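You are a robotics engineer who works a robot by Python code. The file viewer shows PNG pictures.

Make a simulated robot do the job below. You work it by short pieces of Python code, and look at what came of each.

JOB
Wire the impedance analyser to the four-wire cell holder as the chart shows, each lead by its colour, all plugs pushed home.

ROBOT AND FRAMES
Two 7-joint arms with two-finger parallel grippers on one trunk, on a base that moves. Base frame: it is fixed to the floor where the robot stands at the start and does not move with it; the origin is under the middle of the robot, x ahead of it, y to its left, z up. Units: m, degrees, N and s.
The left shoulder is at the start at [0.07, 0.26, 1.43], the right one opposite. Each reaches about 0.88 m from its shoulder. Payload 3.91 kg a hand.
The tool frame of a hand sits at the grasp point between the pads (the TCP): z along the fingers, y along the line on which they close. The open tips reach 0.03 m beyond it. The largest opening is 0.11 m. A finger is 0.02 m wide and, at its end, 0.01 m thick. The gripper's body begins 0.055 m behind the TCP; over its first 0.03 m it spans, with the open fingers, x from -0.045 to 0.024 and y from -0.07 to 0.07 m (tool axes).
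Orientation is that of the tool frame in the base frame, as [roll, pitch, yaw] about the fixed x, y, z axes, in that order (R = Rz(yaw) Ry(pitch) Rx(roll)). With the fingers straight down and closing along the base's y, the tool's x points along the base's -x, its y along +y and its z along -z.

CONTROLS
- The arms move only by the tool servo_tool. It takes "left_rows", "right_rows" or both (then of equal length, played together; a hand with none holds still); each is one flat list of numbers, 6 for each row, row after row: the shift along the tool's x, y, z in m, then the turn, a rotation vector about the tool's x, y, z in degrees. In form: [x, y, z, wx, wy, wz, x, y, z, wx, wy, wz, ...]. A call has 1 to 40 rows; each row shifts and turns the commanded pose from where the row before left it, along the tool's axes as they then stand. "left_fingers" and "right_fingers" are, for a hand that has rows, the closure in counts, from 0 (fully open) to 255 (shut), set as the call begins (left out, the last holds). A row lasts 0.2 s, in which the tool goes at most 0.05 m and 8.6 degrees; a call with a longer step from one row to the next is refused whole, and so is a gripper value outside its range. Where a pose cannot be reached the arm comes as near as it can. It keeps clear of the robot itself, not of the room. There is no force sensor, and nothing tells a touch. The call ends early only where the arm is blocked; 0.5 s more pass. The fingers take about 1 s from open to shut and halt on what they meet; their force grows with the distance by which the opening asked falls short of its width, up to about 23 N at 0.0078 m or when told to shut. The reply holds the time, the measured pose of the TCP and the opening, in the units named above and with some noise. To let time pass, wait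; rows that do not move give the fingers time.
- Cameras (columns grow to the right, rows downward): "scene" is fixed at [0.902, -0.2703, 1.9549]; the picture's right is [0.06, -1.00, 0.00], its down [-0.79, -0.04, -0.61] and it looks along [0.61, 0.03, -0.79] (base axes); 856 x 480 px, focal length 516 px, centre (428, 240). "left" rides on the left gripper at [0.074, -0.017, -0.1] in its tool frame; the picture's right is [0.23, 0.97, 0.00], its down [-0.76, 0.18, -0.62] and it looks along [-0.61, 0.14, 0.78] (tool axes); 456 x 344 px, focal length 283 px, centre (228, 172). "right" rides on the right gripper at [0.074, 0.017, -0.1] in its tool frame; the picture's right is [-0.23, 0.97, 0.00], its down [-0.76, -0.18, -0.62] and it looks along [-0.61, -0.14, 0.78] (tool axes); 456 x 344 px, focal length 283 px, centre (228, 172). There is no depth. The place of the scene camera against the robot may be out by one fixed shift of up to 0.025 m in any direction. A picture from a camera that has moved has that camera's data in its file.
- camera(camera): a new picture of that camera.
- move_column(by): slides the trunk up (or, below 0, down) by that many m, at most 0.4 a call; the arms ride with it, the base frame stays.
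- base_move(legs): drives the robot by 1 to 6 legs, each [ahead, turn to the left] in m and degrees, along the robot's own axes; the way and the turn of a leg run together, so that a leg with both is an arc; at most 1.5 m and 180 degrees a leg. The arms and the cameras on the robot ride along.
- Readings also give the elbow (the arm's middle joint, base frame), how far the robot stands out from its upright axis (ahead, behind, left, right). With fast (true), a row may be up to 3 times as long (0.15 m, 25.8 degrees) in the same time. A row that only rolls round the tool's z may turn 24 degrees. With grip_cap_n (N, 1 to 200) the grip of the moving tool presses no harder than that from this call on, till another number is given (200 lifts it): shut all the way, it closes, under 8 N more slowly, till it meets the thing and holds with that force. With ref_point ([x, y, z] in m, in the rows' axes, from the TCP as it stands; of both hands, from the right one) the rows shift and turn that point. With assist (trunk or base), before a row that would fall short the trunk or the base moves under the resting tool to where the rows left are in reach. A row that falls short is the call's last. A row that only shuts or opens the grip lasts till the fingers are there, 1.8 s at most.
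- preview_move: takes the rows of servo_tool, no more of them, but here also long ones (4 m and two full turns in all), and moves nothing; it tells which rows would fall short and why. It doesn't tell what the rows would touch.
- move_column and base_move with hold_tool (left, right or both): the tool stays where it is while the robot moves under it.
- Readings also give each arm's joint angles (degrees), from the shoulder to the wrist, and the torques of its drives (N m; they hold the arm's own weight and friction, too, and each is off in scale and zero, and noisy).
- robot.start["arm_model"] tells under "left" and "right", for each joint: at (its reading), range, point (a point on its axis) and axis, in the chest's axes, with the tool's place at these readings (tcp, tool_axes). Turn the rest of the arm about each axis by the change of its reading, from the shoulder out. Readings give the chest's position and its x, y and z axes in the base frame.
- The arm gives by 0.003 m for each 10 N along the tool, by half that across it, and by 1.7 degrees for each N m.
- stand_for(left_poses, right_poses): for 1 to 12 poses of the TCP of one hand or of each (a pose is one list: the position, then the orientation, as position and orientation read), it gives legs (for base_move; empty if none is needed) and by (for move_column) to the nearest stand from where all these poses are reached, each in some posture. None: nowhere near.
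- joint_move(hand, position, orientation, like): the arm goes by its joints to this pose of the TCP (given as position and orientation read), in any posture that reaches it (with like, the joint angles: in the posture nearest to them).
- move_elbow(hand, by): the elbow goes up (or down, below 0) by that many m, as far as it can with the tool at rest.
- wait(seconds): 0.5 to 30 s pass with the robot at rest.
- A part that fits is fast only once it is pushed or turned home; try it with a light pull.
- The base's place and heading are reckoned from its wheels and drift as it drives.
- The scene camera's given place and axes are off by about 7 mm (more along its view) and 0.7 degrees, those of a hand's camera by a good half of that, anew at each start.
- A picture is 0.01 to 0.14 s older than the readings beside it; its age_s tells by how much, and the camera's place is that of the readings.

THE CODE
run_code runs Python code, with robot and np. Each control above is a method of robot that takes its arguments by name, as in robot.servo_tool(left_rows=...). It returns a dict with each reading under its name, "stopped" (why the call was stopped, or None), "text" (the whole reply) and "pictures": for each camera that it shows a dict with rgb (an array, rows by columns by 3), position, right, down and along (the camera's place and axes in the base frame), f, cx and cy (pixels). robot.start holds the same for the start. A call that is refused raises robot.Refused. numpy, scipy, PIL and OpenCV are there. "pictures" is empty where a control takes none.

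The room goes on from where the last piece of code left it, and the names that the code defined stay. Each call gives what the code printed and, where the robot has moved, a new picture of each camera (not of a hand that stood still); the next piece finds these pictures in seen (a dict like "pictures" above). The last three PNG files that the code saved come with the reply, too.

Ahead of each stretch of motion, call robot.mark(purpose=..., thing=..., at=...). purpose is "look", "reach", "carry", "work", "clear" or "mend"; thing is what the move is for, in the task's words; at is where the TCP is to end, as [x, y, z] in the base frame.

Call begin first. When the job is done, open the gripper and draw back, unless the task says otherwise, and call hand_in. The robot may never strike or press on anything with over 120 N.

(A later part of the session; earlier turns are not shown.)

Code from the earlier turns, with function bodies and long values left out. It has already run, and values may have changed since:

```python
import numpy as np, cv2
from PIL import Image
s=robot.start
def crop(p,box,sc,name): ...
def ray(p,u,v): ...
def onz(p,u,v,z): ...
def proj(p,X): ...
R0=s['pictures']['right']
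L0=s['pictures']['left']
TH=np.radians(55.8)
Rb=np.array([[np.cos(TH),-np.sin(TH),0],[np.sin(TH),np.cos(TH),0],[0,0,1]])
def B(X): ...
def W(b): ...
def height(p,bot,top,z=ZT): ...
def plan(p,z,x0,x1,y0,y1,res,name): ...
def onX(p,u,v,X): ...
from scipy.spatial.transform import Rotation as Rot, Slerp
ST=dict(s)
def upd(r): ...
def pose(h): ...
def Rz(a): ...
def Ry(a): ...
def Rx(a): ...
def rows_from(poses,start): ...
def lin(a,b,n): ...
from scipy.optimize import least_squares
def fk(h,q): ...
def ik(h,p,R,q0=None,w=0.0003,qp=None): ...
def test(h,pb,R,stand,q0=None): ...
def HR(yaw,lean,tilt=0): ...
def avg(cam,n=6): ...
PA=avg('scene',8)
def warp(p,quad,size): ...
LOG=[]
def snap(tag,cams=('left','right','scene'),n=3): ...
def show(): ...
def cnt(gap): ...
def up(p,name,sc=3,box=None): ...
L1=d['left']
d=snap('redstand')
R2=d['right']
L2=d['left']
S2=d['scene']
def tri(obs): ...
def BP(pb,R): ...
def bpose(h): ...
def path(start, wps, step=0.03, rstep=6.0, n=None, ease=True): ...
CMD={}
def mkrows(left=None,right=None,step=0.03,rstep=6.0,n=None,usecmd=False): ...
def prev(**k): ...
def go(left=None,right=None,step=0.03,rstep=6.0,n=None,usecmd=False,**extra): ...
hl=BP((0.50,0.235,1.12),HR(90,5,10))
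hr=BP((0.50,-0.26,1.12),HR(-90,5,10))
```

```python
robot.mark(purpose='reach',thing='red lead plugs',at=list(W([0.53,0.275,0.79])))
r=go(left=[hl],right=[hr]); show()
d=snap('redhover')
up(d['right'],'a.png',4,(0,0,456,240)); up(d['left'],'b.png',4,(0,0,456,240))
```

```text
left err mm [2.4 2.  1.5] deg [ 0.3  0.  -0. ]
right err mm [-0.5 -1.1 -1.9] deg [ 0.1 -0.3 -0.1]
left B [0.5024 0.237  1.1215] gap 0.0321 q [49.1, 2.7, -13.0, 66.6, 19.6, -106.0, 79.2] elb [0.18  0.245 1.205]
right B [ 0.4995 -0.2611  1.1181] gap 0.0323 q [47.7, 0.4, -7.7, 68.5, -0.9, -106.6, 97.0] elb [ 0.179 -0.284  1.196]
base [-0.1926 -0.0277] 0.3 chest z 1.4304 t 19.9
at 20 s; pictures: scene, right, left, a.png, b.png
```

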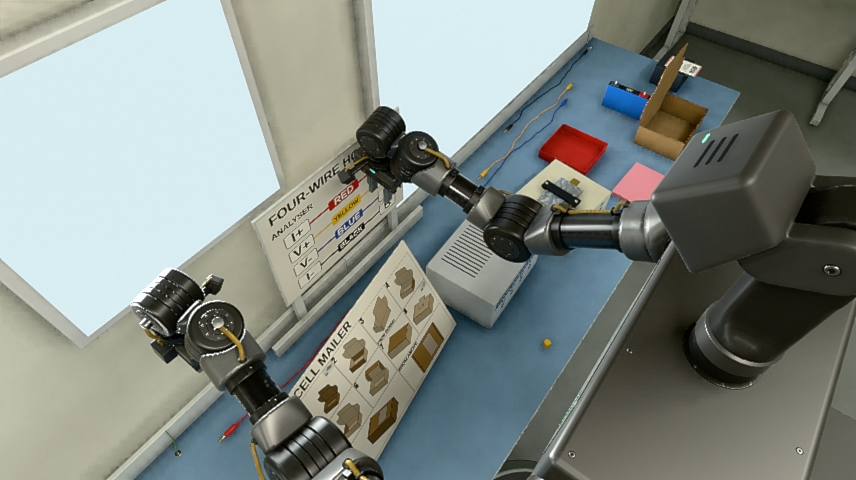

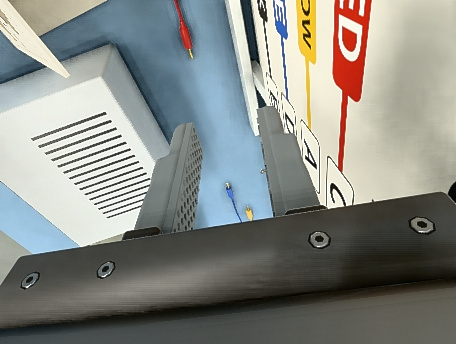

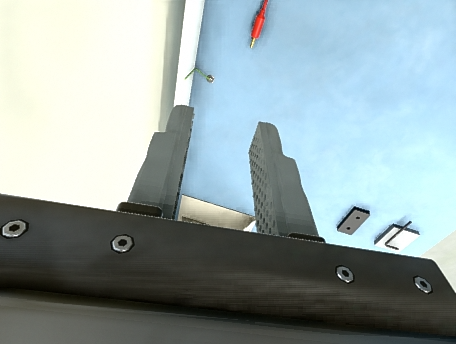

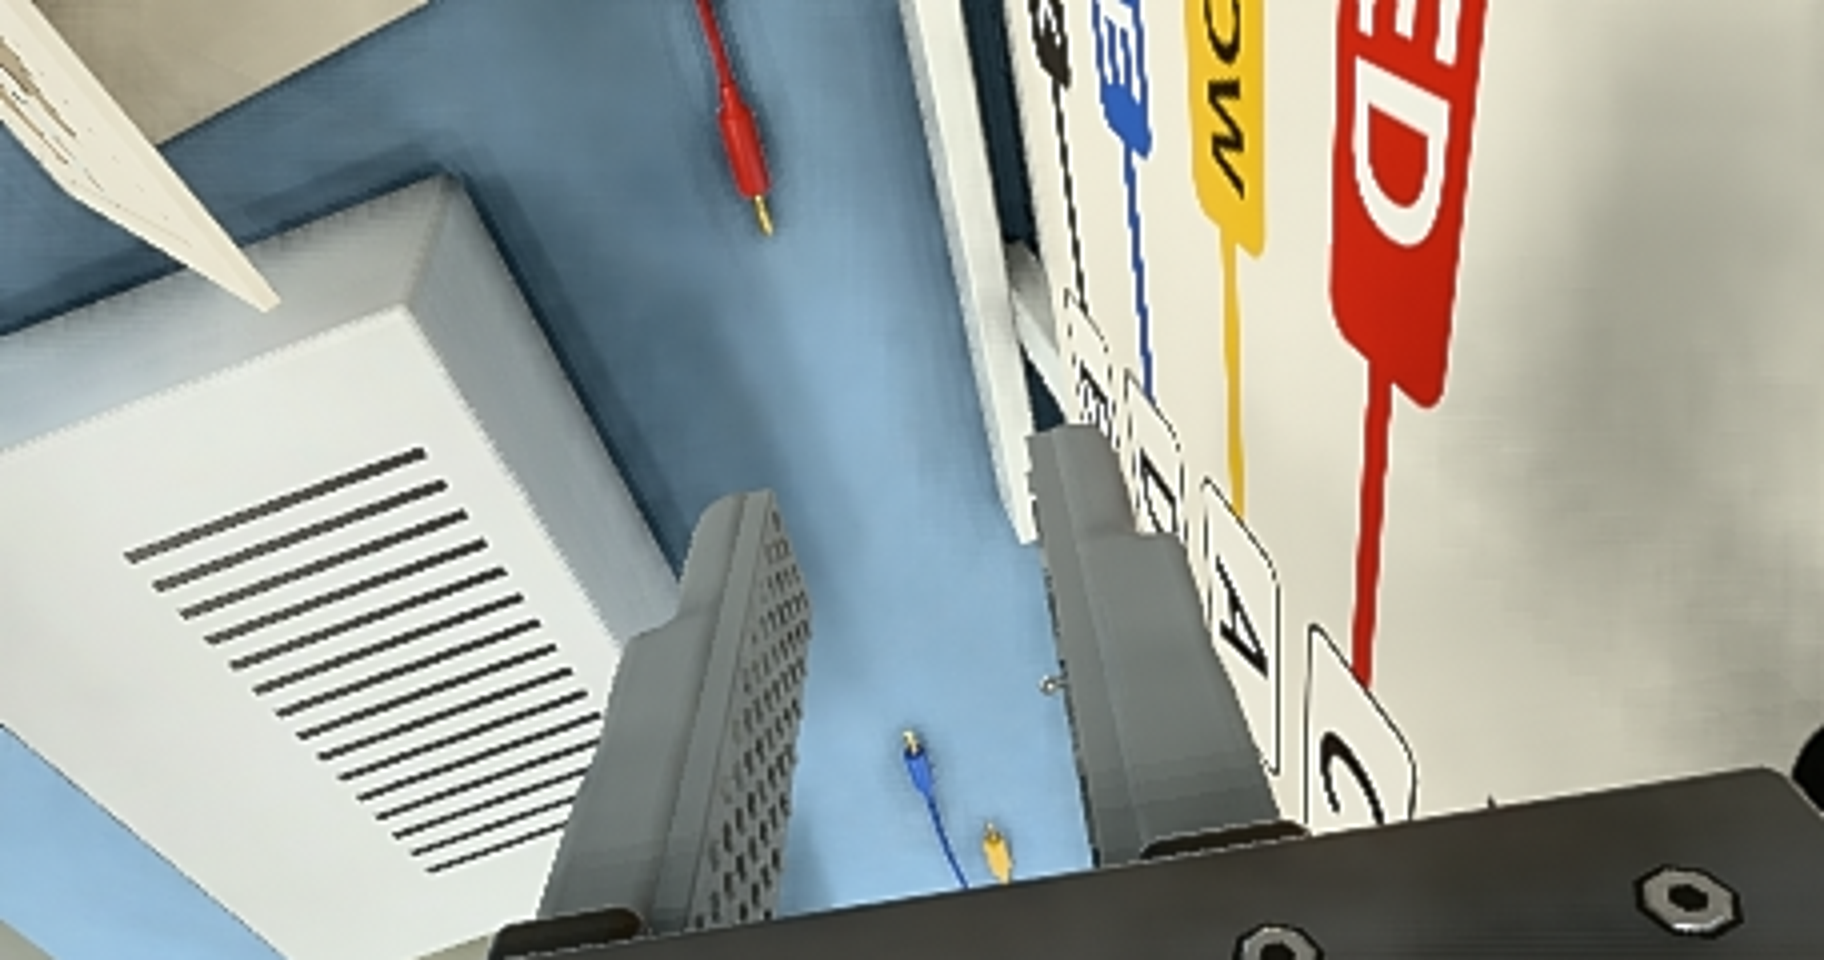

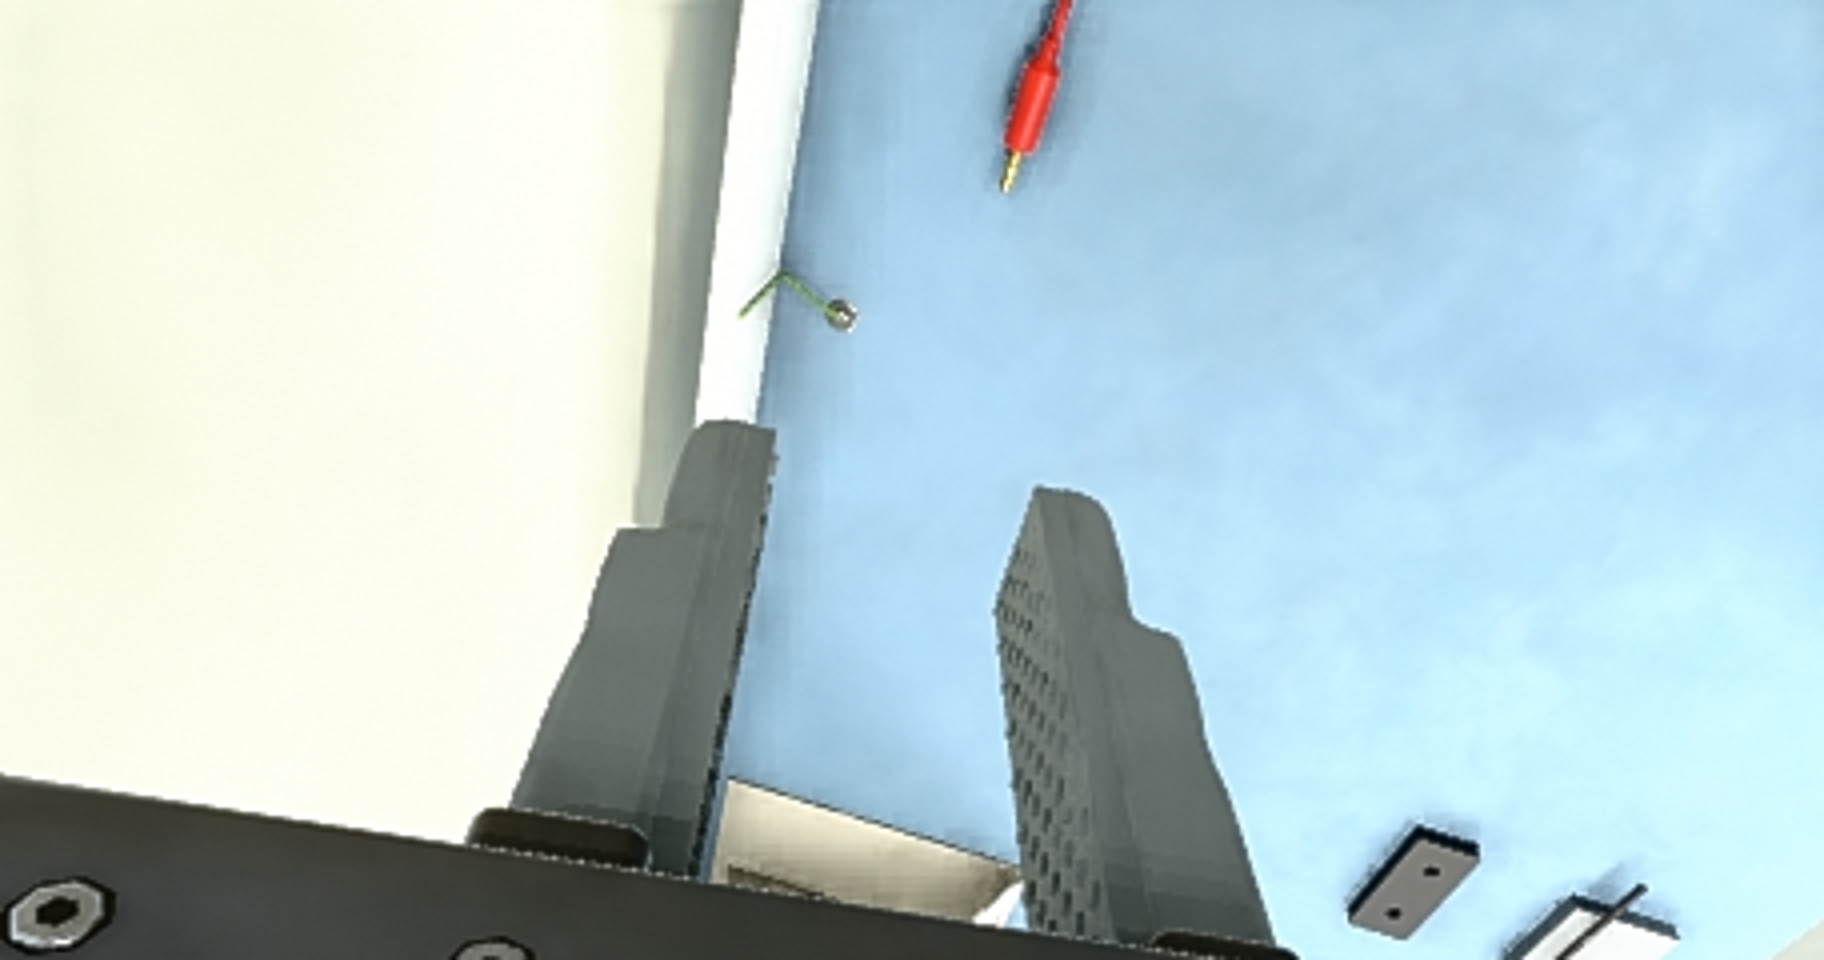

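```python
from PIL import ImageDraw
def tiles(items,name,half=16,sc=10,cols=5,marks=None):
    # items: (picture,u,v); ticks every 5 px
    T=[]
    for k,it in enumerate(items):
        p,u,v=it[:3]; u0=int(round(u))-half; v0=int(round(v))-half
        im=Image.fromarray(p['rgb']).crop((u0,v0,u0+2*half,v0+2*half)).resize((2*half*sc,2*half*sc),Image.BICUBIC)
        dr=ImageDraw.Draw(im); stp=5 if half<=30 else 10
        for x in range(u0,u0+2*half):
            if x%stp==0: dr.line([((x-u0)*sc,0),((x-u0)*sc,8)],fill=(255,0,255)); dr.text(((x-u0)*sc-8,9),str(x),fill=(255,0,255))
        for y in range(v0,v0+2*half):
            if y%stp==0: dr.line([(0,(y-v0)*sc),(8,(y-v0)*sc)],fill=(255,0,255)); dr.text((10,(y-v0)*sc-5),str(y),fill=(255,0,255))
        for m in ([(u,v)] if len(it)<4 else it[3]):
            x,y=(m[0]-u0)*sc,(m[1]-v0)*sc; dr.line([(x-4,y),(x+4,y)],fill=(0,255,0)); dr.line([(x,y-4),(x,y+4)],fill=(0,255,0))
        T.append(im)
    rws=(len(T)+cols-1)//cols; S=2*half*sc+4
    out=Image.new('RGB',(min(cols,len(T))*S,rws*S))
    for k,im in enumerate(T): out.paste(im,((k%cols)*S,(k//cols)*S))
    out.save(name)
R3=d['right'];L3=d['left'];S3=d['scene']
it=[(R0,124,137),(R0,139,164),(R0,335.5,92),(R0,335.3,126),(R3,192.5,122.3),(R3,203,152),(R3,257.3,109),
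(L0,330,136.5),(L0,314,163.5),(L0,114,91),(L0,115,123),(L3,259,121.5),(L3,248.5,152),(L3,194,107.5)]
tiles(it,'a.png')
it2=[(R3,30,281),(R3,105.7,269.7),(R3,319.3,239.7),(R3,422,225),(L3,14,229),(L3,122,243.5),(L3,345,274),(L3,423,284.5)]
tiles(it2,'b.png',cols=4)
pp=np.array([robot.camera(camera='right')['pictures']['right']['position'] for i in range(8)]);print(pp.std(0),pp.mean(0))
r=robot.camera(camera='right');print(r['text'],r['taken'],r['pictures']['right'].keys())
for h in ('left','right'):
    p,R=pose(h);c=d[h];print(h,R.T@(c['position']-p),R.T@c['right'],R.T@c['down'],R.T@c['along'])
```

```text
[0. 0. 0.] [ 1.6059 -0.0815  1.2132]
taken  dict_keys(['position', 'right', 'down', 'along', 'f', 'cx', 'cy', 'age_s', 'rgb'])
left [ 0.0734 -0.0177 -0.1002] [ 0.2263  0.974  -0.0029] [-0.7622  0.1753 -0.6231] [-0.6065  0.1433  0.7821]
right [ 0.0731  0.0176 -0.1006] [-0.2278  0.9737 -0.0017] [-0.7606 -0.1791 -0.624 ] [-0.6079 -0.1408  0.7814]
at 20 s; pictures: a.png, b.png
```

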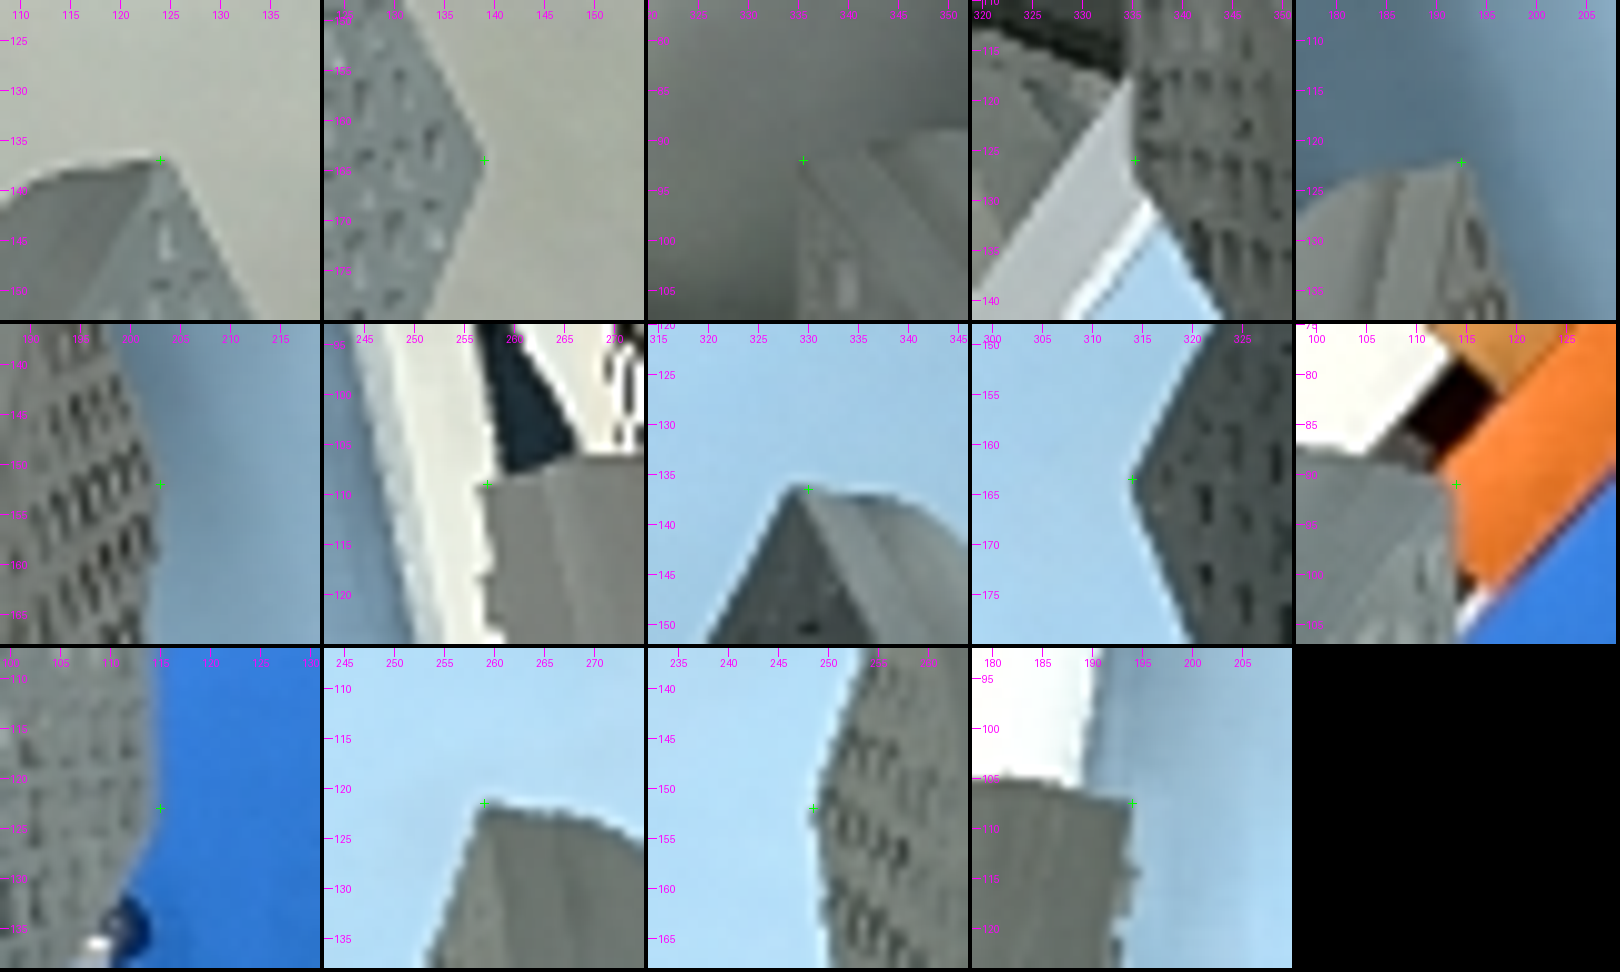

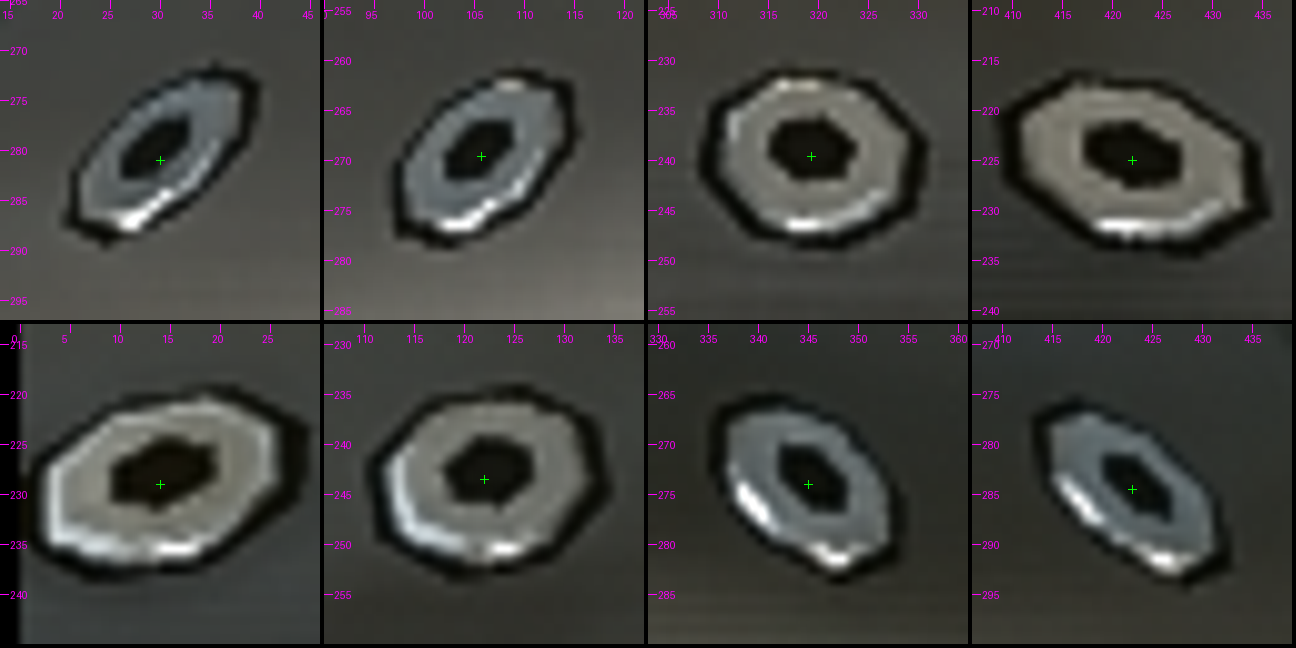

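```python
def camR(c):
    M=np.array([c['right'],c['down'],c['along']]).T; U,_,Vt=np.linalg.svd(M); return U@Vt
rec=[{'left':L0,'right':R0,'left_pose':(np.array(s['left_position']),Rot.from_euler('xyz',s['left_orientation'],degrees=True).as_matrix()),'right_pose':(np.array(s['right_position']),Rot.from_euler('xyz',s['right_orientation'],degrees=True).as_matrix())}]+LOG
for h in ('left','right'):
    for e in rec:
        p,R=e[h+'_pose'];c=e[h]; print(h,(R.T@(c['position']-p)*1000).round(1),Rot.from_matrix(R.T@camR(c)).as_euler('xyz',degrees=True).round(2))
def blob(p,u,v,r=7,thr=None,dark=True):
    g=p['rgb'].astype(float).mean(2); g=cv2.resize(g[int(v)-r:int(v)+r+1,int(u)-r:int(u)+r+1],None,fx=8,fy=8,interpolation=cv2.INTER_CUBIC)
    if not dark: g=-g
    c=g[int((v-int(v)+r)*8),int((u-int(u)+r)*8)]; t=thr if thr is not None else (c+np.percentile(g,70))/2
    n,lab=cv2.connectedComponents((g<t).astype(np.uint8)); m=lab==lab[int((v-int(v)+r)*8),int((u-int(u)+r)*8)]
    ys,xs=np.nonzero(m); return int(u)-r+(xs.mean()+.5)/8,int(v)-r+(ys.mean()+.5)/8
scr=[blob(*x) for x in it2]; print(np.round(scr,2))
tiles([(R2,53,59),(R2,136,7.3),(R2,139.3,159.7),(R2,219,110.5),(R2,237,133),(R3,31.5,139),(R3,106,113.3),(R3,107,217.5),(R3,227,182.5),(R3,247.5,205.7),
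(L2,343,203),(L2,348,193),(L3,348.5,228.3),(L3,358,218),(L3,251.5,48)],'a.png')
```

```text
left [  73.8  -17.1 -100.1] [-38.52  -0.01  77.01]
left [  74.4  -17.6 -100.8] [-38.45  -0.08  77.09]
left [ 73.1 -17.4 -99.9] [-38.36  -0.04  76.8 ]
left [  73.4  -17.7 -100.2] [-38.54   0.17  76.92]
right [  73.    16.3 -100.5] [-38.57   0.03 103.16]
right [  72.6   18.7 -101. ] [-38.64   0.06 103.14]
right [  71.8   16.4 -102. ] [-38.62   0.04 103.3 ]
right [  73.1   17.6 -100.6] [-38.61   0.1  103.17]
[[ 29.56 279.82]
 [105.46 269.01]
 [319.37 238.93]
 [422.09 224.5 ]
 [ 14.35 227.92]
 [122.57 242.75]
 [345.51 273.46]
 [423.61 284.2 ]]
at 20 s; pictures: a.png
```

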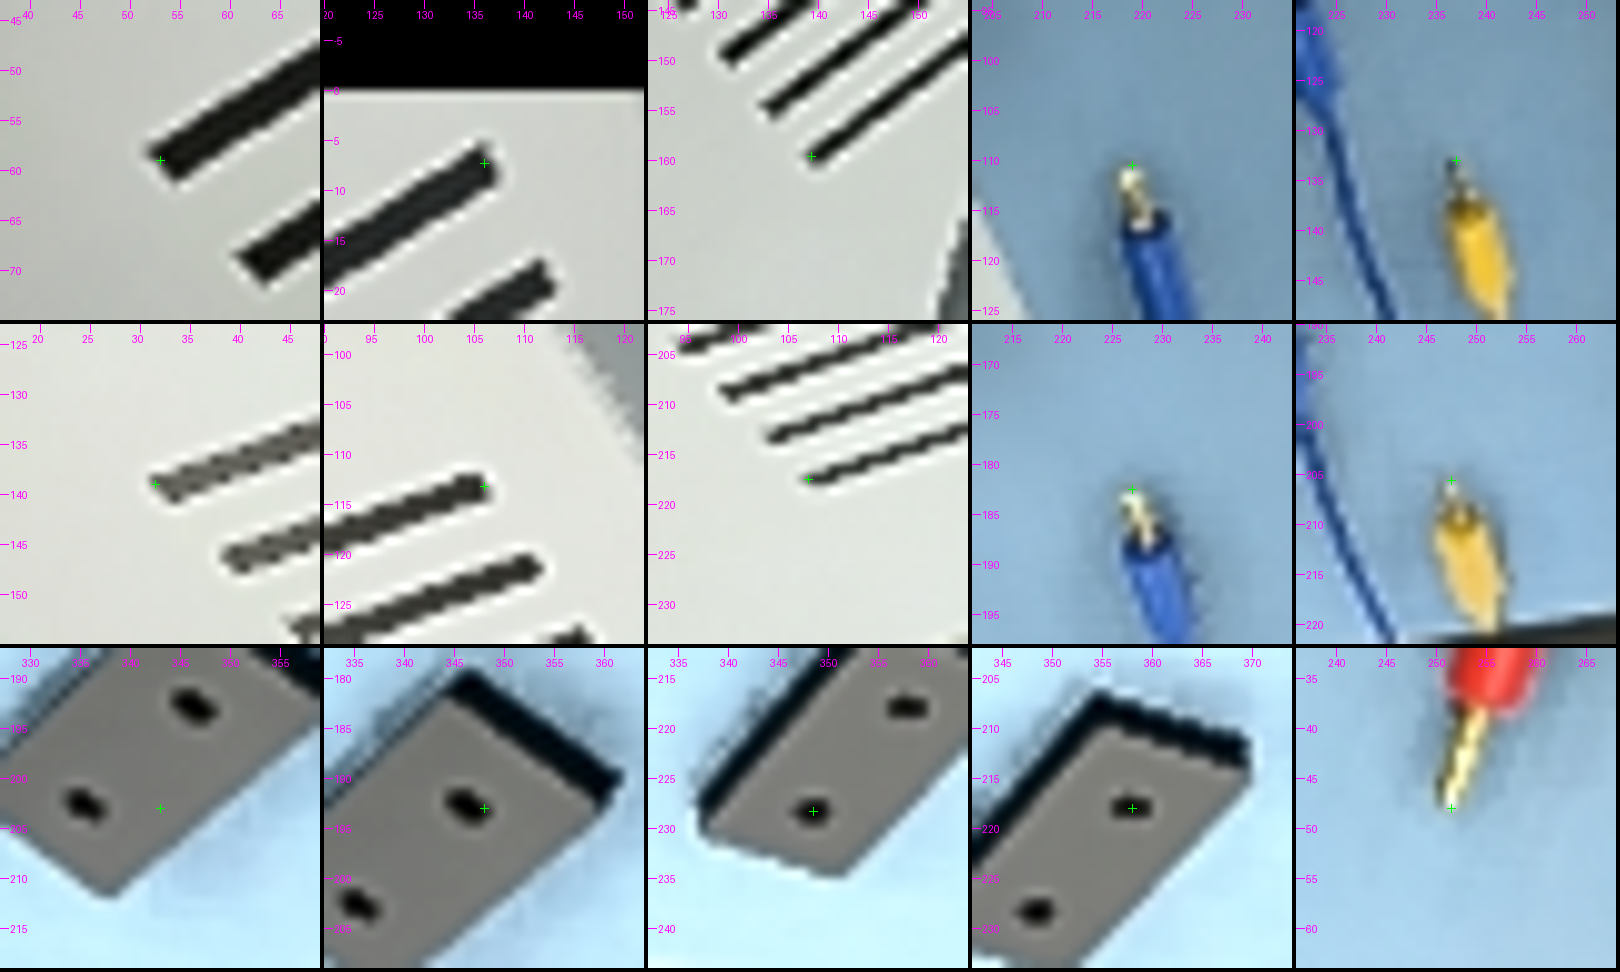

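```python
NOM={'left':(np.array([0.0736,-0.0172,-0.1004]),Rot.from_euler('xyz',[-38.53,0,76.9],degrees=True).as_matrix()),
     'right':(np.array([0.0736,0.0172,-0.1004]),Rot.from_euler('xyz',[-38.53,0,103.1],degrees=True).as_matrix())}
CAL={'left':np.zeros(6),'right':np.zeros(6)}
def toolpose(h,c):
    Rt=camR(c)@NOM[h][1].T; return np.array(c['position'])-Rt@NOM[h][0],Rt
def mount(h,cal=None):
    c=CAL[h] if cal is None else cal
    return NOM[h][0]+c[:3],NOM[h][1]@Rot.from_rotvec(c[3:]).as_matrix()
def pt(h,Xt,cal=None):
    t,R=mount(h,cal); v=R.T@(np.array(Xt)-t); return np.array([228+283*v[0]/v[2],172+283*v[1]/v[2]])
def fixcam(h,c):
    p,Rt=toolpose(h,c); t,R=mount(h); Rc=Rt@R
    o=dict(c); o.update(position=p+Rt@t,right=Rc[:,0],down=Rc[:,1],along=Rc[:,2]); return o
# finger obs: hand, gap, sx, sy, u, v
FO=[('right',.11,1,-1,124.6,136.6),('right',.11,-1,-1,139.3,164),('right',.11,1,1,335,92.2),('right',.11,-1,1,335.2,127.3),('right',.0322,1,-1,192.7,122),('right',.0322,-1,-1,203,152),('right',.0322,1,1,256.6,109),
('left',.11,1,1,328.6,135.8),('left',.11,-1,1,313.8,163.7),('left',.11,1,-1,113.3,90.3),('left',.11,-1,-1,114.6,125.5),('left',.0322,1,1,258.6,121.5),('left',.0322,-1,1,248.6,152),('left',.0322,1,-1,194.1,107.4)]
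SO=[('right',-1,0),('right',-1,1),('right',1,1),('right',1,0),('left',-1,0),('left',-1,1),('left',1,1),('left',1,0)]
PO={ # static points: list of (hand, picture, u, v)
'v1':[('right',R2,52.8,59),('right',R3,31.7,139.2)],'v2':[('right',R2,136.4,7.3),('right',R3,106,113.2)],'v3':[('right',R2,139.4,159.8),('right',R3,107,217.6)],
'bt':[('right',R2,218.7,110.6),('right',R3,226.8,182.6)],'yt':[('right',R2,236.7,133),('right',R3,247.3,205.7)],
'h1':[('left',L2,335.4,202.6),('left',L3,348.3,228.3)],'h2':[('left',L2,346.3,192.8),('left',L3,357.9,217.9)]}
def bundle(PO,verbose=True,extra=None,sp=0.0004,sr=0.0012):
    names=list(PO); views={}
    for n in names:
        for h,c,u,v in PO[n]: views.setdefault(id(c),(len(views),)+toolpose(h,c))
    X0=[tri([(fixcam(h,c),u,v) for h,c,u,v in PO[n]])[0] for n in names]
    x0=np.r_[CAL['left'],CAL['right'],0.03,0.01,0.0,0.0235,-0.062,0.045,0.027,np.zeros(6*len(views)),np.ravel(X0)]
    nv=len(views)
    def f(x,rep=False):
        cal={'left':x[:6],'right':x[6:12]}; zt,hw,gb,sx,sz,y0,y1=x[12:19]; V=x[19:19+6*nv].reshape(-1,6); X=x[19+6*nv:].reshape(-1,3)
        M={h:mount(h,cal[h]) for h in cal}
        def pj(h,Xt):
            v=M[h][1].T@(Xt-M[h][0]); return np.array([228+283*v[0]/v[2],172+283*v[1]/v[2]])
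        a=[(pj(h,np.array([sx_*hw,sy*(g/2+gb),zt]))-[u,v])/0.6 for h,g,sx_,sy,u,v in FO]
        b=[(pj(h,np.array([sx,sg*(y0,y1)[k],sz]))-uv)/0.3 for (h,sg,k),uv in zip(SO,scr)]
        VR=Rot.from_rotvec(V[:,3:]).as_matrix(); c_=[]
        for n,Xn in zip(names,X):
            for h,c,u,v in PO[n]:
                i,p,R=views[id(c)]; c_.append((pj(h,(R@VR[i]).T@(Xn-p-V[i,:3]))-[u,v])/0.4)
        pr=np.r_[x[:3]/0.003,x[3:6]/0.006,x[6:9]/0.003,x[9:12]/0.006,(zt-0.03)/0.001,(hw-0.01)/0.001,gb/0.0005,(V[:,:3]/sp).ravel(),(V[:,3:]/sr).ravel()]
        ex=extra(dict(zip(names,X))) if extra else []
        if rep: print('rms fing %.2f screws %.2f pts %.2f (px)'%(np.std(a)*.6,np.std(b)*.3,np.std(c_)*.4),'max pts',np.abs(c_).max()*.4)
        return np.r_[np.ravel(a),np.ravel(b),np.ravel(c_),pr,ex]
    r=least_squares(f,x0,x_scale=1e-3); x=r.x; f(x,True)
    sd=np.sqrt(np.diag(np.linalg.inv(r.jac.T@r.jac)))
    CAL['left']=x[:6].copy();CAL['right']=x[6:12].copy()
    if verbose:
        for h,o in (('left',0),('right',6)): print(h,(x[o:o+3]*1000).round(2),np.degrees(x[o+3:o+6]).round(2),'sd',(sd[o:o+3]*1000).round(2),np.degrees(sd[o+3:o+6]).round(2))
        print('geom',(x[12:19]*1000).round(2),(sd[12:15]*1000).round(2))
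    X=x[19+6*nv:].reshape(-1,3); S=sd[19+6*nv:].reshape(-1,3)
    if verbose:
        for n,a,b in zip(names,X,S): print(n,B(a),(b*1000).round(1))
    return dict(zip(names,X))
Xs=bundle(PO)
```

```text
rms fing 0.26 screws 0.04 pts 0.10 (px) max pts 0.18036971927426748
left [1.13 2.47 0.05] [-0.07  0.03  0.02] sd [0.57 0.27 0.99] [0.21 0.11 0.06]
right [ 1.86 -0.45 -2.12] [ 0.13  0.22 -0.11] sd [0.58 0.29 0.99] [0.21 0.12 0.06]
geom [ 29.85   9.73   0.69  23.5  -64.03  45.53  24.99] [0.87 0.11 0.18]
v1 [ 0.274  -0.3339  0.8818] [1.  1.  1.7]
v2 [ 0.3738 -0.3295  0.8825] [1.1 0.8 1.5]
v3 [ 0.2823 -0.503   0.882 ] [1.6 1.7 2. ]
bt [ 0.4845 -0.6225  0.7643] [3.6 2.1 3.3]
yt [ 0.5147 -0.7218  0.7615] [4.8 2.6 3.7]
h1 [0.1936 0.6148 0.7705] [4.3 1.7 3.4]
h2 [0.1935 0.5745 0.771 ] [3.9 1.5 3.3]
at 20 s; pictures: none, as the robot has not moved
```

```python
ZP=0.763
r3=fixcam('right',R3);l3=fixcam('left',L3);r2=fixcam('right',R2);l2=fixcam('left',L2)
tiles([(R3,186.5,40),(L3,257,29)],'a.png',half=28,sc=12)
print('R plug',[B(onz(r3,u,v,ZP)) for u,v in [(192,58.7),(189.5,48.7),(183.5,26.5)]])
print('L plug',[B(onz(l3,u,v,ZP)) for u,v in [(251.2,48),(254.2,38),(261,16)]])
print('card rear foot line',B(onz(r3,40,36,0.757)),B(onz(r3,108,0,0.757)))
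print('an BL bottom',B(onz(r3,112,43,0.757)),'top',B(onz(r3,100.5,76,0.882)))
print('rail foot',B(onz(r3,225,0,0.757)),B(onz(r3,254.5,136,0.757)),B(onz(r2,233,37.5,0.757)))
print('upstand',B(onz(l3,205,0,0.757)),B(onz(l3,189,105,0.757)),'stud',B(onz(l3,210,79,0.76)))
# scene camera re-fit
K=[(onz(r3,226.8,182.6,ZP),469,201),(onz(r3,247.3,205.7,ZP),478,179),(onz(l3,251.2,48,ZP),219,441.5),(onz(l3,210,79,0.76),178,453),(onz(r3,100.5,76,0.882),426,268),(onz(r2,210.5,133,0.882),479.5,203.5),(onz(r2,112,209,0.882),543,235),(onz(r2,233,37.5,0.757),423,215)]
def mod(p,x):
    R=Rot.from_rotvec(x[3:]).as_matrix(); o=dict(p); o.update(position=p['position']+x[:3],right=R@p['right'],down=R@p['down'],along=R@p['along']); return o
rr=least_squares(lambda x:np.r_[np.ravel([proj(mod(PA,x),X)-[u,v] for X,u,v in K]),x[:3]/0.02,x[3:]/0.015],np.zeros(6)); print(rr.x,rr.fun[:16].round(1))
PS=mod(PA,rr.x)
X,e=tri([(r3,68,77),(PS,403,240)]);print('card TR',B(X),e)
X,e=tri([(r2,285.5,10.5),(PS,403,200)]);print('chart BR',B(X),e)
X,e=tri([(r3,337,170),(PS,384,160)]);print('chart C corner approx',B(X),e)
X,e=tri([(r3,344,89),(PS,359,182.5)]);print('RED end',B(X),e)
```

```text
R plug [array([ 0.4934, -0.3397,  0.763 ]), array([ 0.4944, -0.3243,  0.763 ]), array([ 0.4957, -0.2924,  0.763 ])]
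L plug [array([0.5175, 0.3049, 0.763 ]), array([0.5172, 0.2897, 0.763 ]), array([0.5164, 0.2587, 0.763 ])]
card rear foot line [ 0.3031 -0.252   0.757 ] [ 0.4099 -0.236   0.757 ]
an BL bottom [ 0.389  -0.2867  0.757 ] top [ 0.3907 -0.2852  0.882 ]
rail foot [ 0.5636 -0.277   0.757 ] [ 0.5668 -0.5246  0.757 ] [ 0.5652 -0.4986  0.757 ]
upstand [0.6011 0.2622 0.757 ] [0.6008 0.4386 0.757 ] stud [0.5712 0.3751 0.76  ]
[ 0.0017 -0.0083 -0.0019 -0.0021  0.0048  0.0009] [-0.6  0.6  0.   0.   0.   0.3  0.3 -0.1 -0.6 -1.   0.4 -0.4  0.5  0.7 -0.1 -0.1]
card TR [ 0.4174 -0.2356  1.0227] [array([0.5, 2.3]), array([-0.4,  0.4])]
chart BR [ 0.5671 -0.4154  0.9001] [array([-0.7, -1.4]), array([ 0.4, -0.7])]
chart C corner approx [ 0.6098 -0.4004  1.0247] [array([6.3, 3.2]), array([0.9, 2.6])]
RED end [ 0.58   -0.2749  1.0716] [array([1.3, 4. ]), array([-0.4,  1. ])]
at 20 s; pictures: a.png
```

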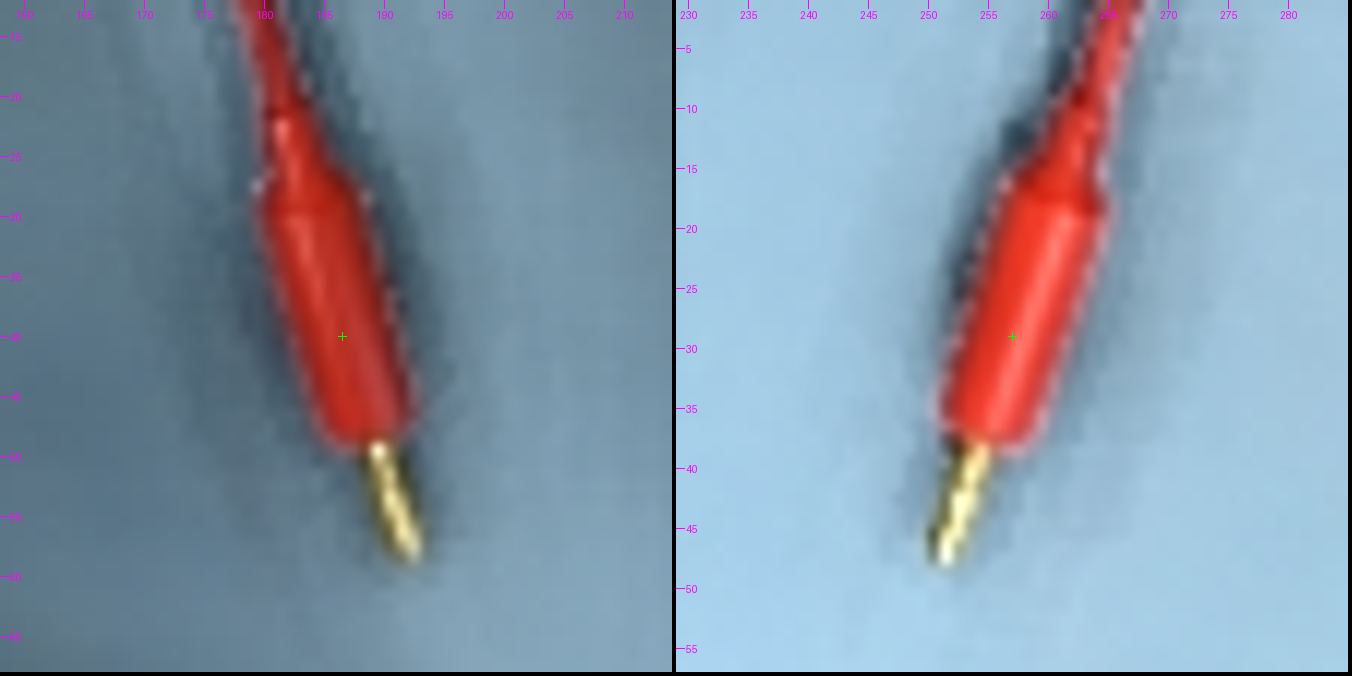

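```python
l1=fixcam('left',L1)
FR=onz(r2,112,209,0.882);BRr=onz(r2,210.5,133,0.882);BL=onz(r3,100.5,76,0.882);FL=onz(r2,0,30,0.882)
print('FR',B(FR),'BR',B(BRr),'BL',B(BL),'front pt',B(onz(r2,0,124,0.882)))
c=onz(l1,218,202,0.757); print('FR bottom from L1',B(c))
for uv in [(223.7,218.7),(237,226.7)]: print('jack',onX(l1,*uv,B(c)[0]-0.003))
c=onz(l1,203.5,184,0.757); print('holder FL bottom',B(c),'jack',onX(l1,184,184,B(c)[0]-0.006),'top',onX(l1,186,199,B(c)[0]))
print('card TL', [B(onz(PS,285,399,z)) for z in (1.023,)], 'card BL',B(onz(PS,296,433,0.757)),'FL',B(onz(PS,367,476,0.757)))
def drawhand(S,h,c,box,sc,name):
    p,R=toolpose(h,c); ps=mod(S,rr.x)
    im=Image.fromarray(S['rgb']).crop(box); im=im.resize((im.width*sc,im.height*sc),Image.BICUBIC); dr=ImageDraw.Draw(im)
    def bx(lo,hi,col):
        C=np.array([[x,y,z] for x in (lo[0],hi[0]) for y in (lo[1],hi[1]) for z in (lo[2],hi[2])]); U=[(proj(ps,p+R@k)-box[:2])*sc for k in C]
        for i in range(8):
            for j in range(i):
                if bin(i^j).count('1')==1: dr.line([tuple(U[i]),tuple(U[j])],fill=col)
    bx((-.0235,-.053,-.1),(.0235,.053,-.055),(0,255,0)); bx((-.045,-.018,-.115),(-.0235,.018,-.075),(255,255,0))
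    u=(proj(ps,c['position'])-box[:2])*sc; dr.ellipse([u[0]-4,u[1]-4,u[0]+4,u[1]+4],outline=(255,0,255))
    im.save(name)
drawhand(S2,'left',L2,(215,350,365,480),8,'a.png'); drawhand(S3,'left',L3,(115,255,265,400),8,'b.png')
```

```text
FR [ 0.2054 -0.5529  0.882 ] BR [ 0.4016 -0.5457  0.882 ] BL [ 0.3907 -0.2852  0.882 ] front pt [ 0.1951 -0.3619  0.882 ]
FR bottom from L1 [ 0.2162 -0.5658  0.757 ]
jack [ 0.2132 -0.5102  0.7985]
jack [ 0.2132 -0.4614  0.7966]
holder FL bottom [ 0.1708 -0.625   0.757 ] jack [ 0.1648 -0.6692  0.7993] top [ 0.1708 -0.6262  0.8365]
card TL [array([0.3571, 0.1792, 1.023 ])] card BL [0.3976 0.1863 0.757 ] FL [0.2095 0.1564 0.757 ]
at 20 s; pictures: a.png, b.png
```

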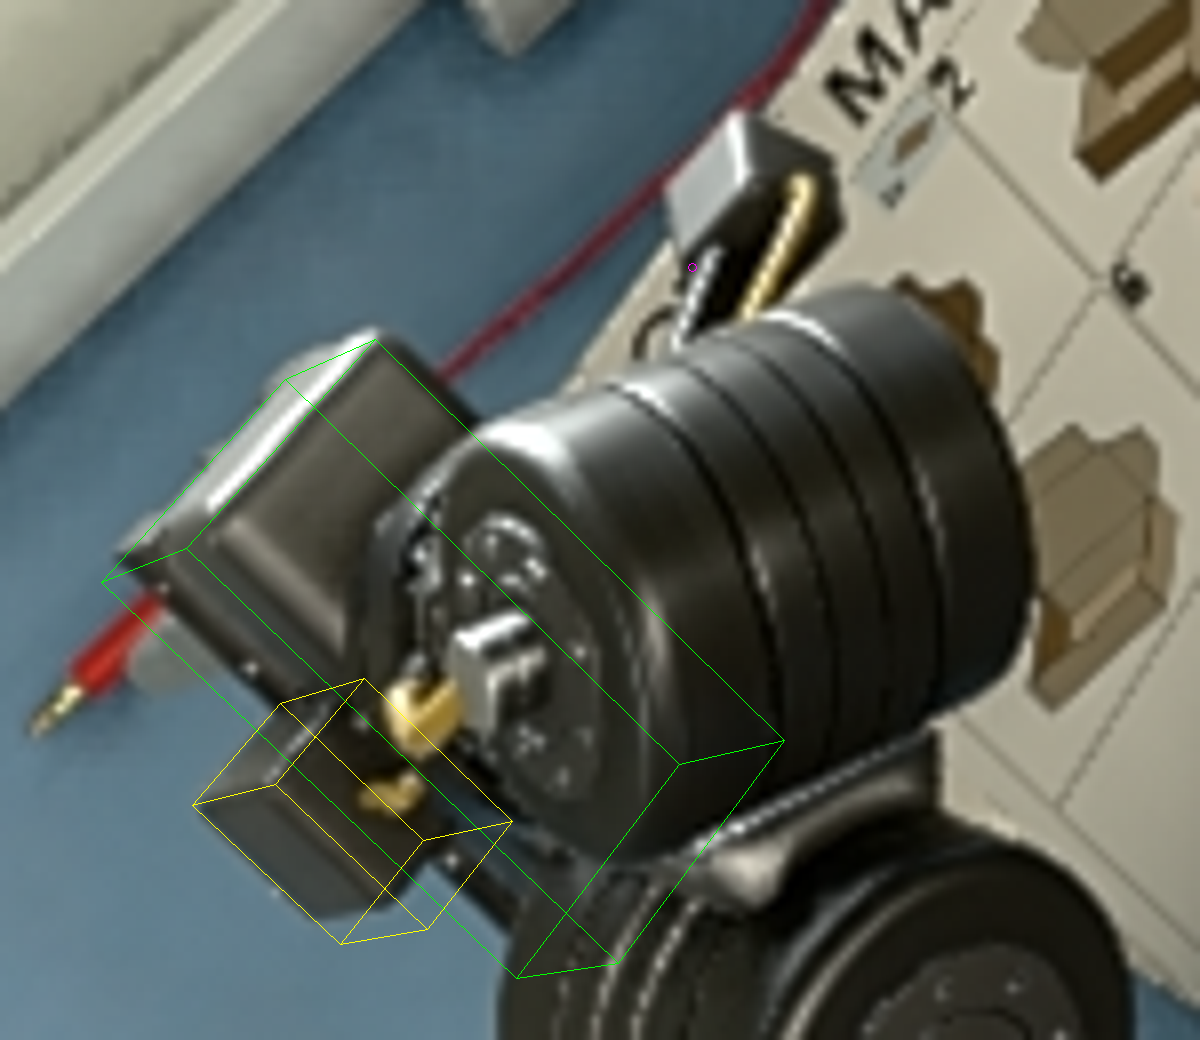

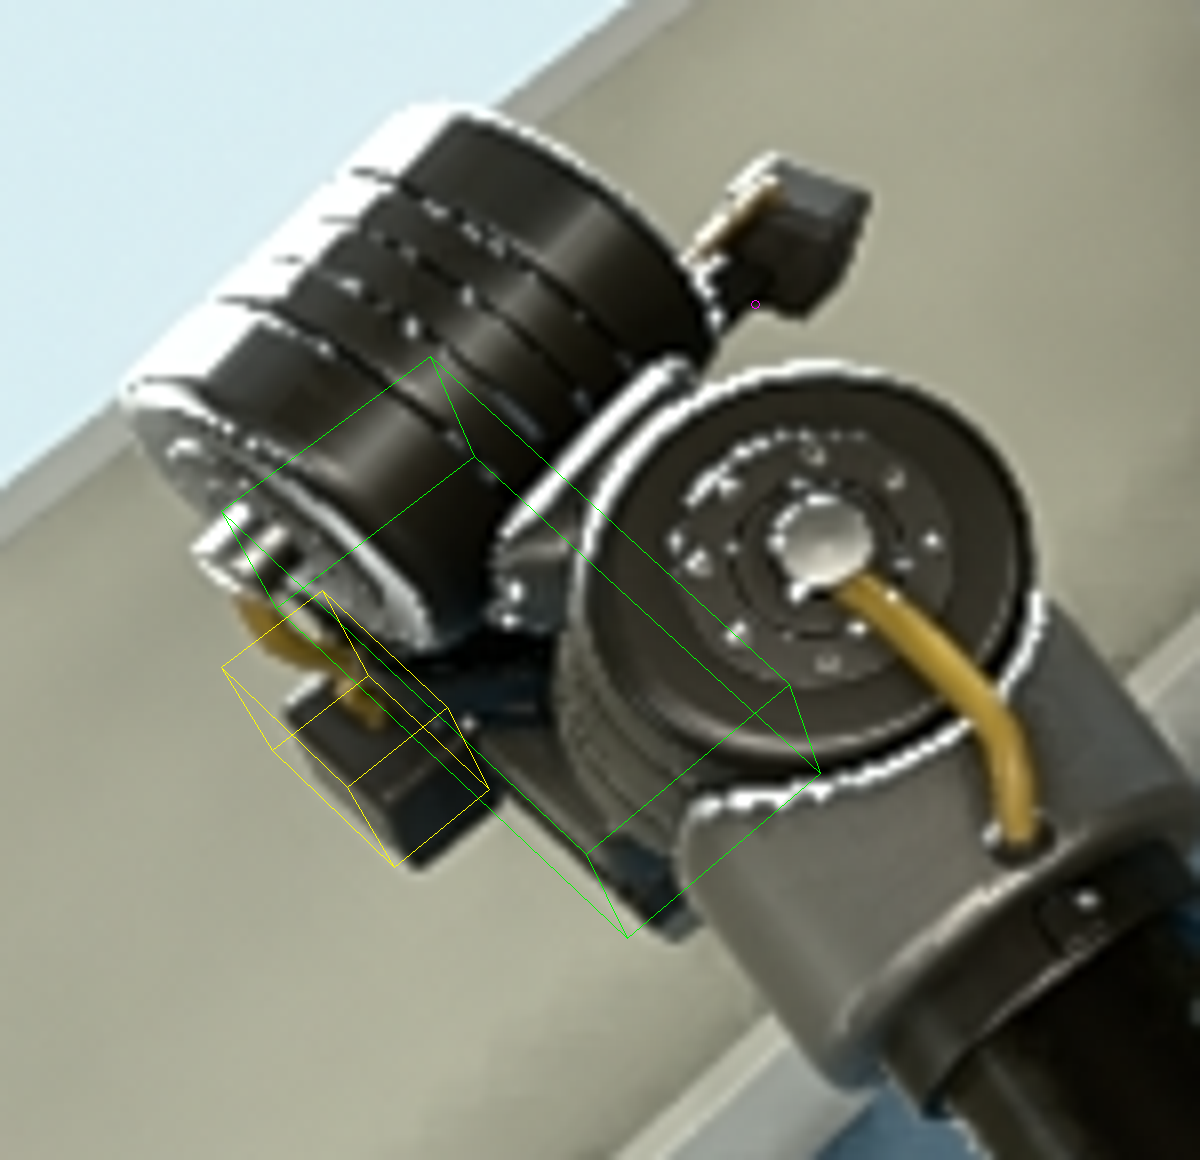

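```python
def segd(a,b,c,d_):
    t=np.linspace(0,1,40)[:,None]; A=a+(b-a)*t; C=c+(d_-c)*t; return np.min(np.linalg.norm(A[:,None]-C[None],axis=2))
cardE=[(np.array([0.357,0.179,1.023]),np.array([0.417,-0.236,1.023])),(np.array([0.357,0.179,1.023]),np.array([0.21,0.157,0.757])),(np.array([0.417,-0.236,1.023]),np.array([0.27,-0.258,0.757]))]
def stand_now():
    x,y,a=ST['robot x, y, heading']; b=B([x,y,0]); return b[0],b[1],a-np.degrees(TH),ST['chest position'][2]
def armpts(h,q,stand):
    x,y,a,cz=stand; return fk(h,q)[2]@Rz(a).T+[x,y,cz]
def clear(h,q,stand,E):
    p=armpts(h,q,stand); return min(segd(p[i],p[j],*e)-r_ for i,j,r_ in ((1,3,0.055),(3,4,0.045),(4,5,0.042)) for e in E)
def tcp_for(g,R,dz=0.0245): return np.array(g)-R[:,2]*dz
gl=np.array([0.517,0.272,ZP]);gr=np.array([0.495,-0.307,ZP])
RL=HR(88.6,6,2);RR=HR(-92.8,-2,0)
st=stand_now()
for h,g,R in (('left',gl,RL),('right',gr,RR)):
    q=ST[h+'_joint angles']
    for cz,dz in ((1.43,0.30),(1.17,0.04),(1.17,0)):
        q=test(h,tcp_for(g,R)+[0,0,dz],R,st[:3]+(cz,),q); print('   clear %.3f'%clear(h,q,st[:3]+(cz,),cardE))
hl=BP(tcp_for(gl,RL)+[0,0,0.305],RL);hr=BP(tcp_for(gr,RR)+[0,0,0.305],RR)
prev(left=[hl],right=[hr])
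```

```text
left [  55.    3.   -9.   48.   15. -101.   77.] err 0.000 0.0 elb [0.2  0.25 1.24] w5 [0.44 0.24 1.26] w6 [0.51 0.25 1.28]
   clear 0.190
left [  55.    3.   -9.   48.   15. -101.   77.] err 0.000 0.0 elb [0.2  0.25 0.98] w5 [0.44 0.24 1.  ] w6 [0.51 0.25 1.02]
   clear 0.019
left [ 54.   2.  -7.  42.  14. -94.  77.] err 0.000 0.0 elb [0.2  0.24 0.97] w5 [0.43 0.23 0.97] w6 [0.51 0.25 0.98]
   clear 0.019
right [  51.    1.    4.   57.   -1. -107.   91.] err 0.000 0.0 elb [ 0.19 -0.3   1.21] w5 [ 0.42 -0.31  1.25] w6 [ 0.49 -0.31  1.28]
   clear 0.193
right [  51.    1.    4.   57.   -1. -107.   91.] err 0.000 0.0 elb [ 0.19 -0.3   0.95] w5 [ 0.42 -0.31  0.99] w6 [ 0.49 -0.31  1.02]
   clear 0.025
right [  49.    1.    4.   52.   -1. -101.   91.] err 0.000 0.0 elb [ 0.19 -0.3   0.95] w5 [ 0.42 -0.31  0.96] w6 [ 0.49 -0.31  0.98]
   clear 0.022
preview 3 rows: every row is in reach
at 20 s; pictures: scene
```

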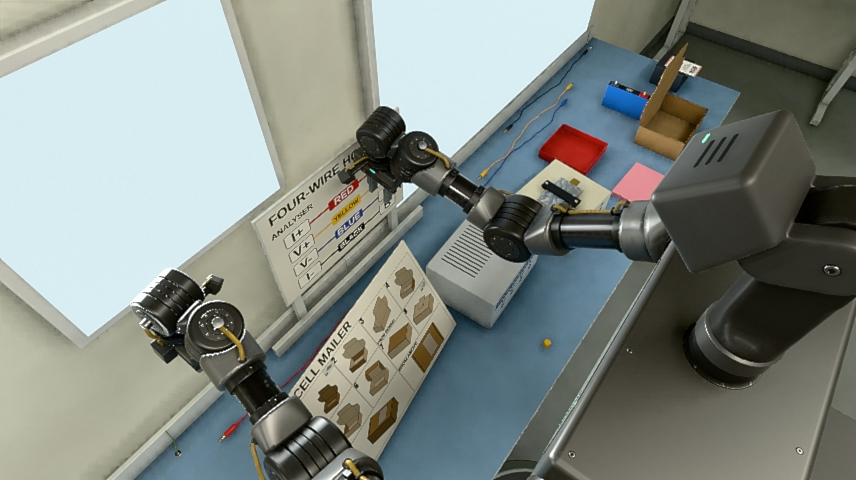

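```python
def truepose(h,d=None):
    d=d or LOG[-1]; return toolpose(h,d[h])
def sync(d=None):
    for h in ('left','right'):
        if h in (d or LOG[-1]): CMD[h]=truepose(h,d)
sync()
robot.mark(purpose='reach',thing='red lead plugs',at=list(W(tcp_for(gl,RL))))
r=go(left=[hl],right=[hr],n=4,usecmd=True); show()
d=snap('redhover2'); sync()
cl=[min(clear(h,ST[h+'_joint angles'],st[:3]+(cz,),cardE) for cz in np.arange(1.2,1.43,0.02)) for h in ('left','right')]; print(cl)
if min(cl)>0.012:
    r=upd(robot.move_column(by=-0.22)); show()
    d=snap('redlow'); sync()
for e in LOG[-3:]:
    for h in ('left','right'): print(e['tag'],h,B(truepose(h,e)[0]),B(e[h+'_pose'][0]))
```

```text
left err mm [-0.8 -0.2 -0.4] deg [-0.2 -0.1 -0.1]
right err mm [0.5 0.5 1.9] deg [-0.1  0.4  0. ]
left B [0.5153 0.2692 1.0919] gap 0.0321 q [55.2, 2.8, -9.4, 48.3, 16.0, -101.8, 76.1] elb [0.202 0.249 1.239]
right B [ 0.4955 -0.3074  1.0944] gap 0.0323 q [51.0, 1.2, 4.1, 57.3, -0.5, -108.2, 90.1] elb [ 0.194 -0.297  1.218]
base [-0.1926 -0.0277] 0.3 chest z 1.4304 t 22.0
[np.float64(0.01404802271548844), np.float64(0.02929076052418514)]
left B [0.5152 0.2684 0.8735] gap 0.0321 q [55.1, 2.8, -8.8, 48.5, 13.8, -101.8, 77.9] elb [0.204 0.25  1.019]
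right B [ 0.4956 -0.3077  0.8745] gap 0.0323 q [51.2, 1.0, 6.6, 56.9, -7.3, -108.1, 95.2] elb [ 0.193 -0.296  0.999]
base [-0.1927 -0.0277] 0.3 chest z 1.2116 t 25.2
redhover left [0.5027 0.2372 1.1214] [0.5024 0.237  1.1215]
redhover right [ 0.4998 -0.2617  1.1186] [ 0.4995 -0.2611  1.1181]
redhover2 left [0.5153 0.2674 1.0923] [0.5153 0.2692 1.0919]
redhover2 right [ 0.4943 -0.3082  1.0936] [ 0.4955 -0.3074  1.0944]
redlow left [0.5142 0.2681 0.8723] [0.5152 0.2684 0.8735]
redlow right [ 0.4955 -0.3072  0.875 ] [ 0.4956 -0.3077  0.8745]
at 25 s; pictures: scene, right, left
```

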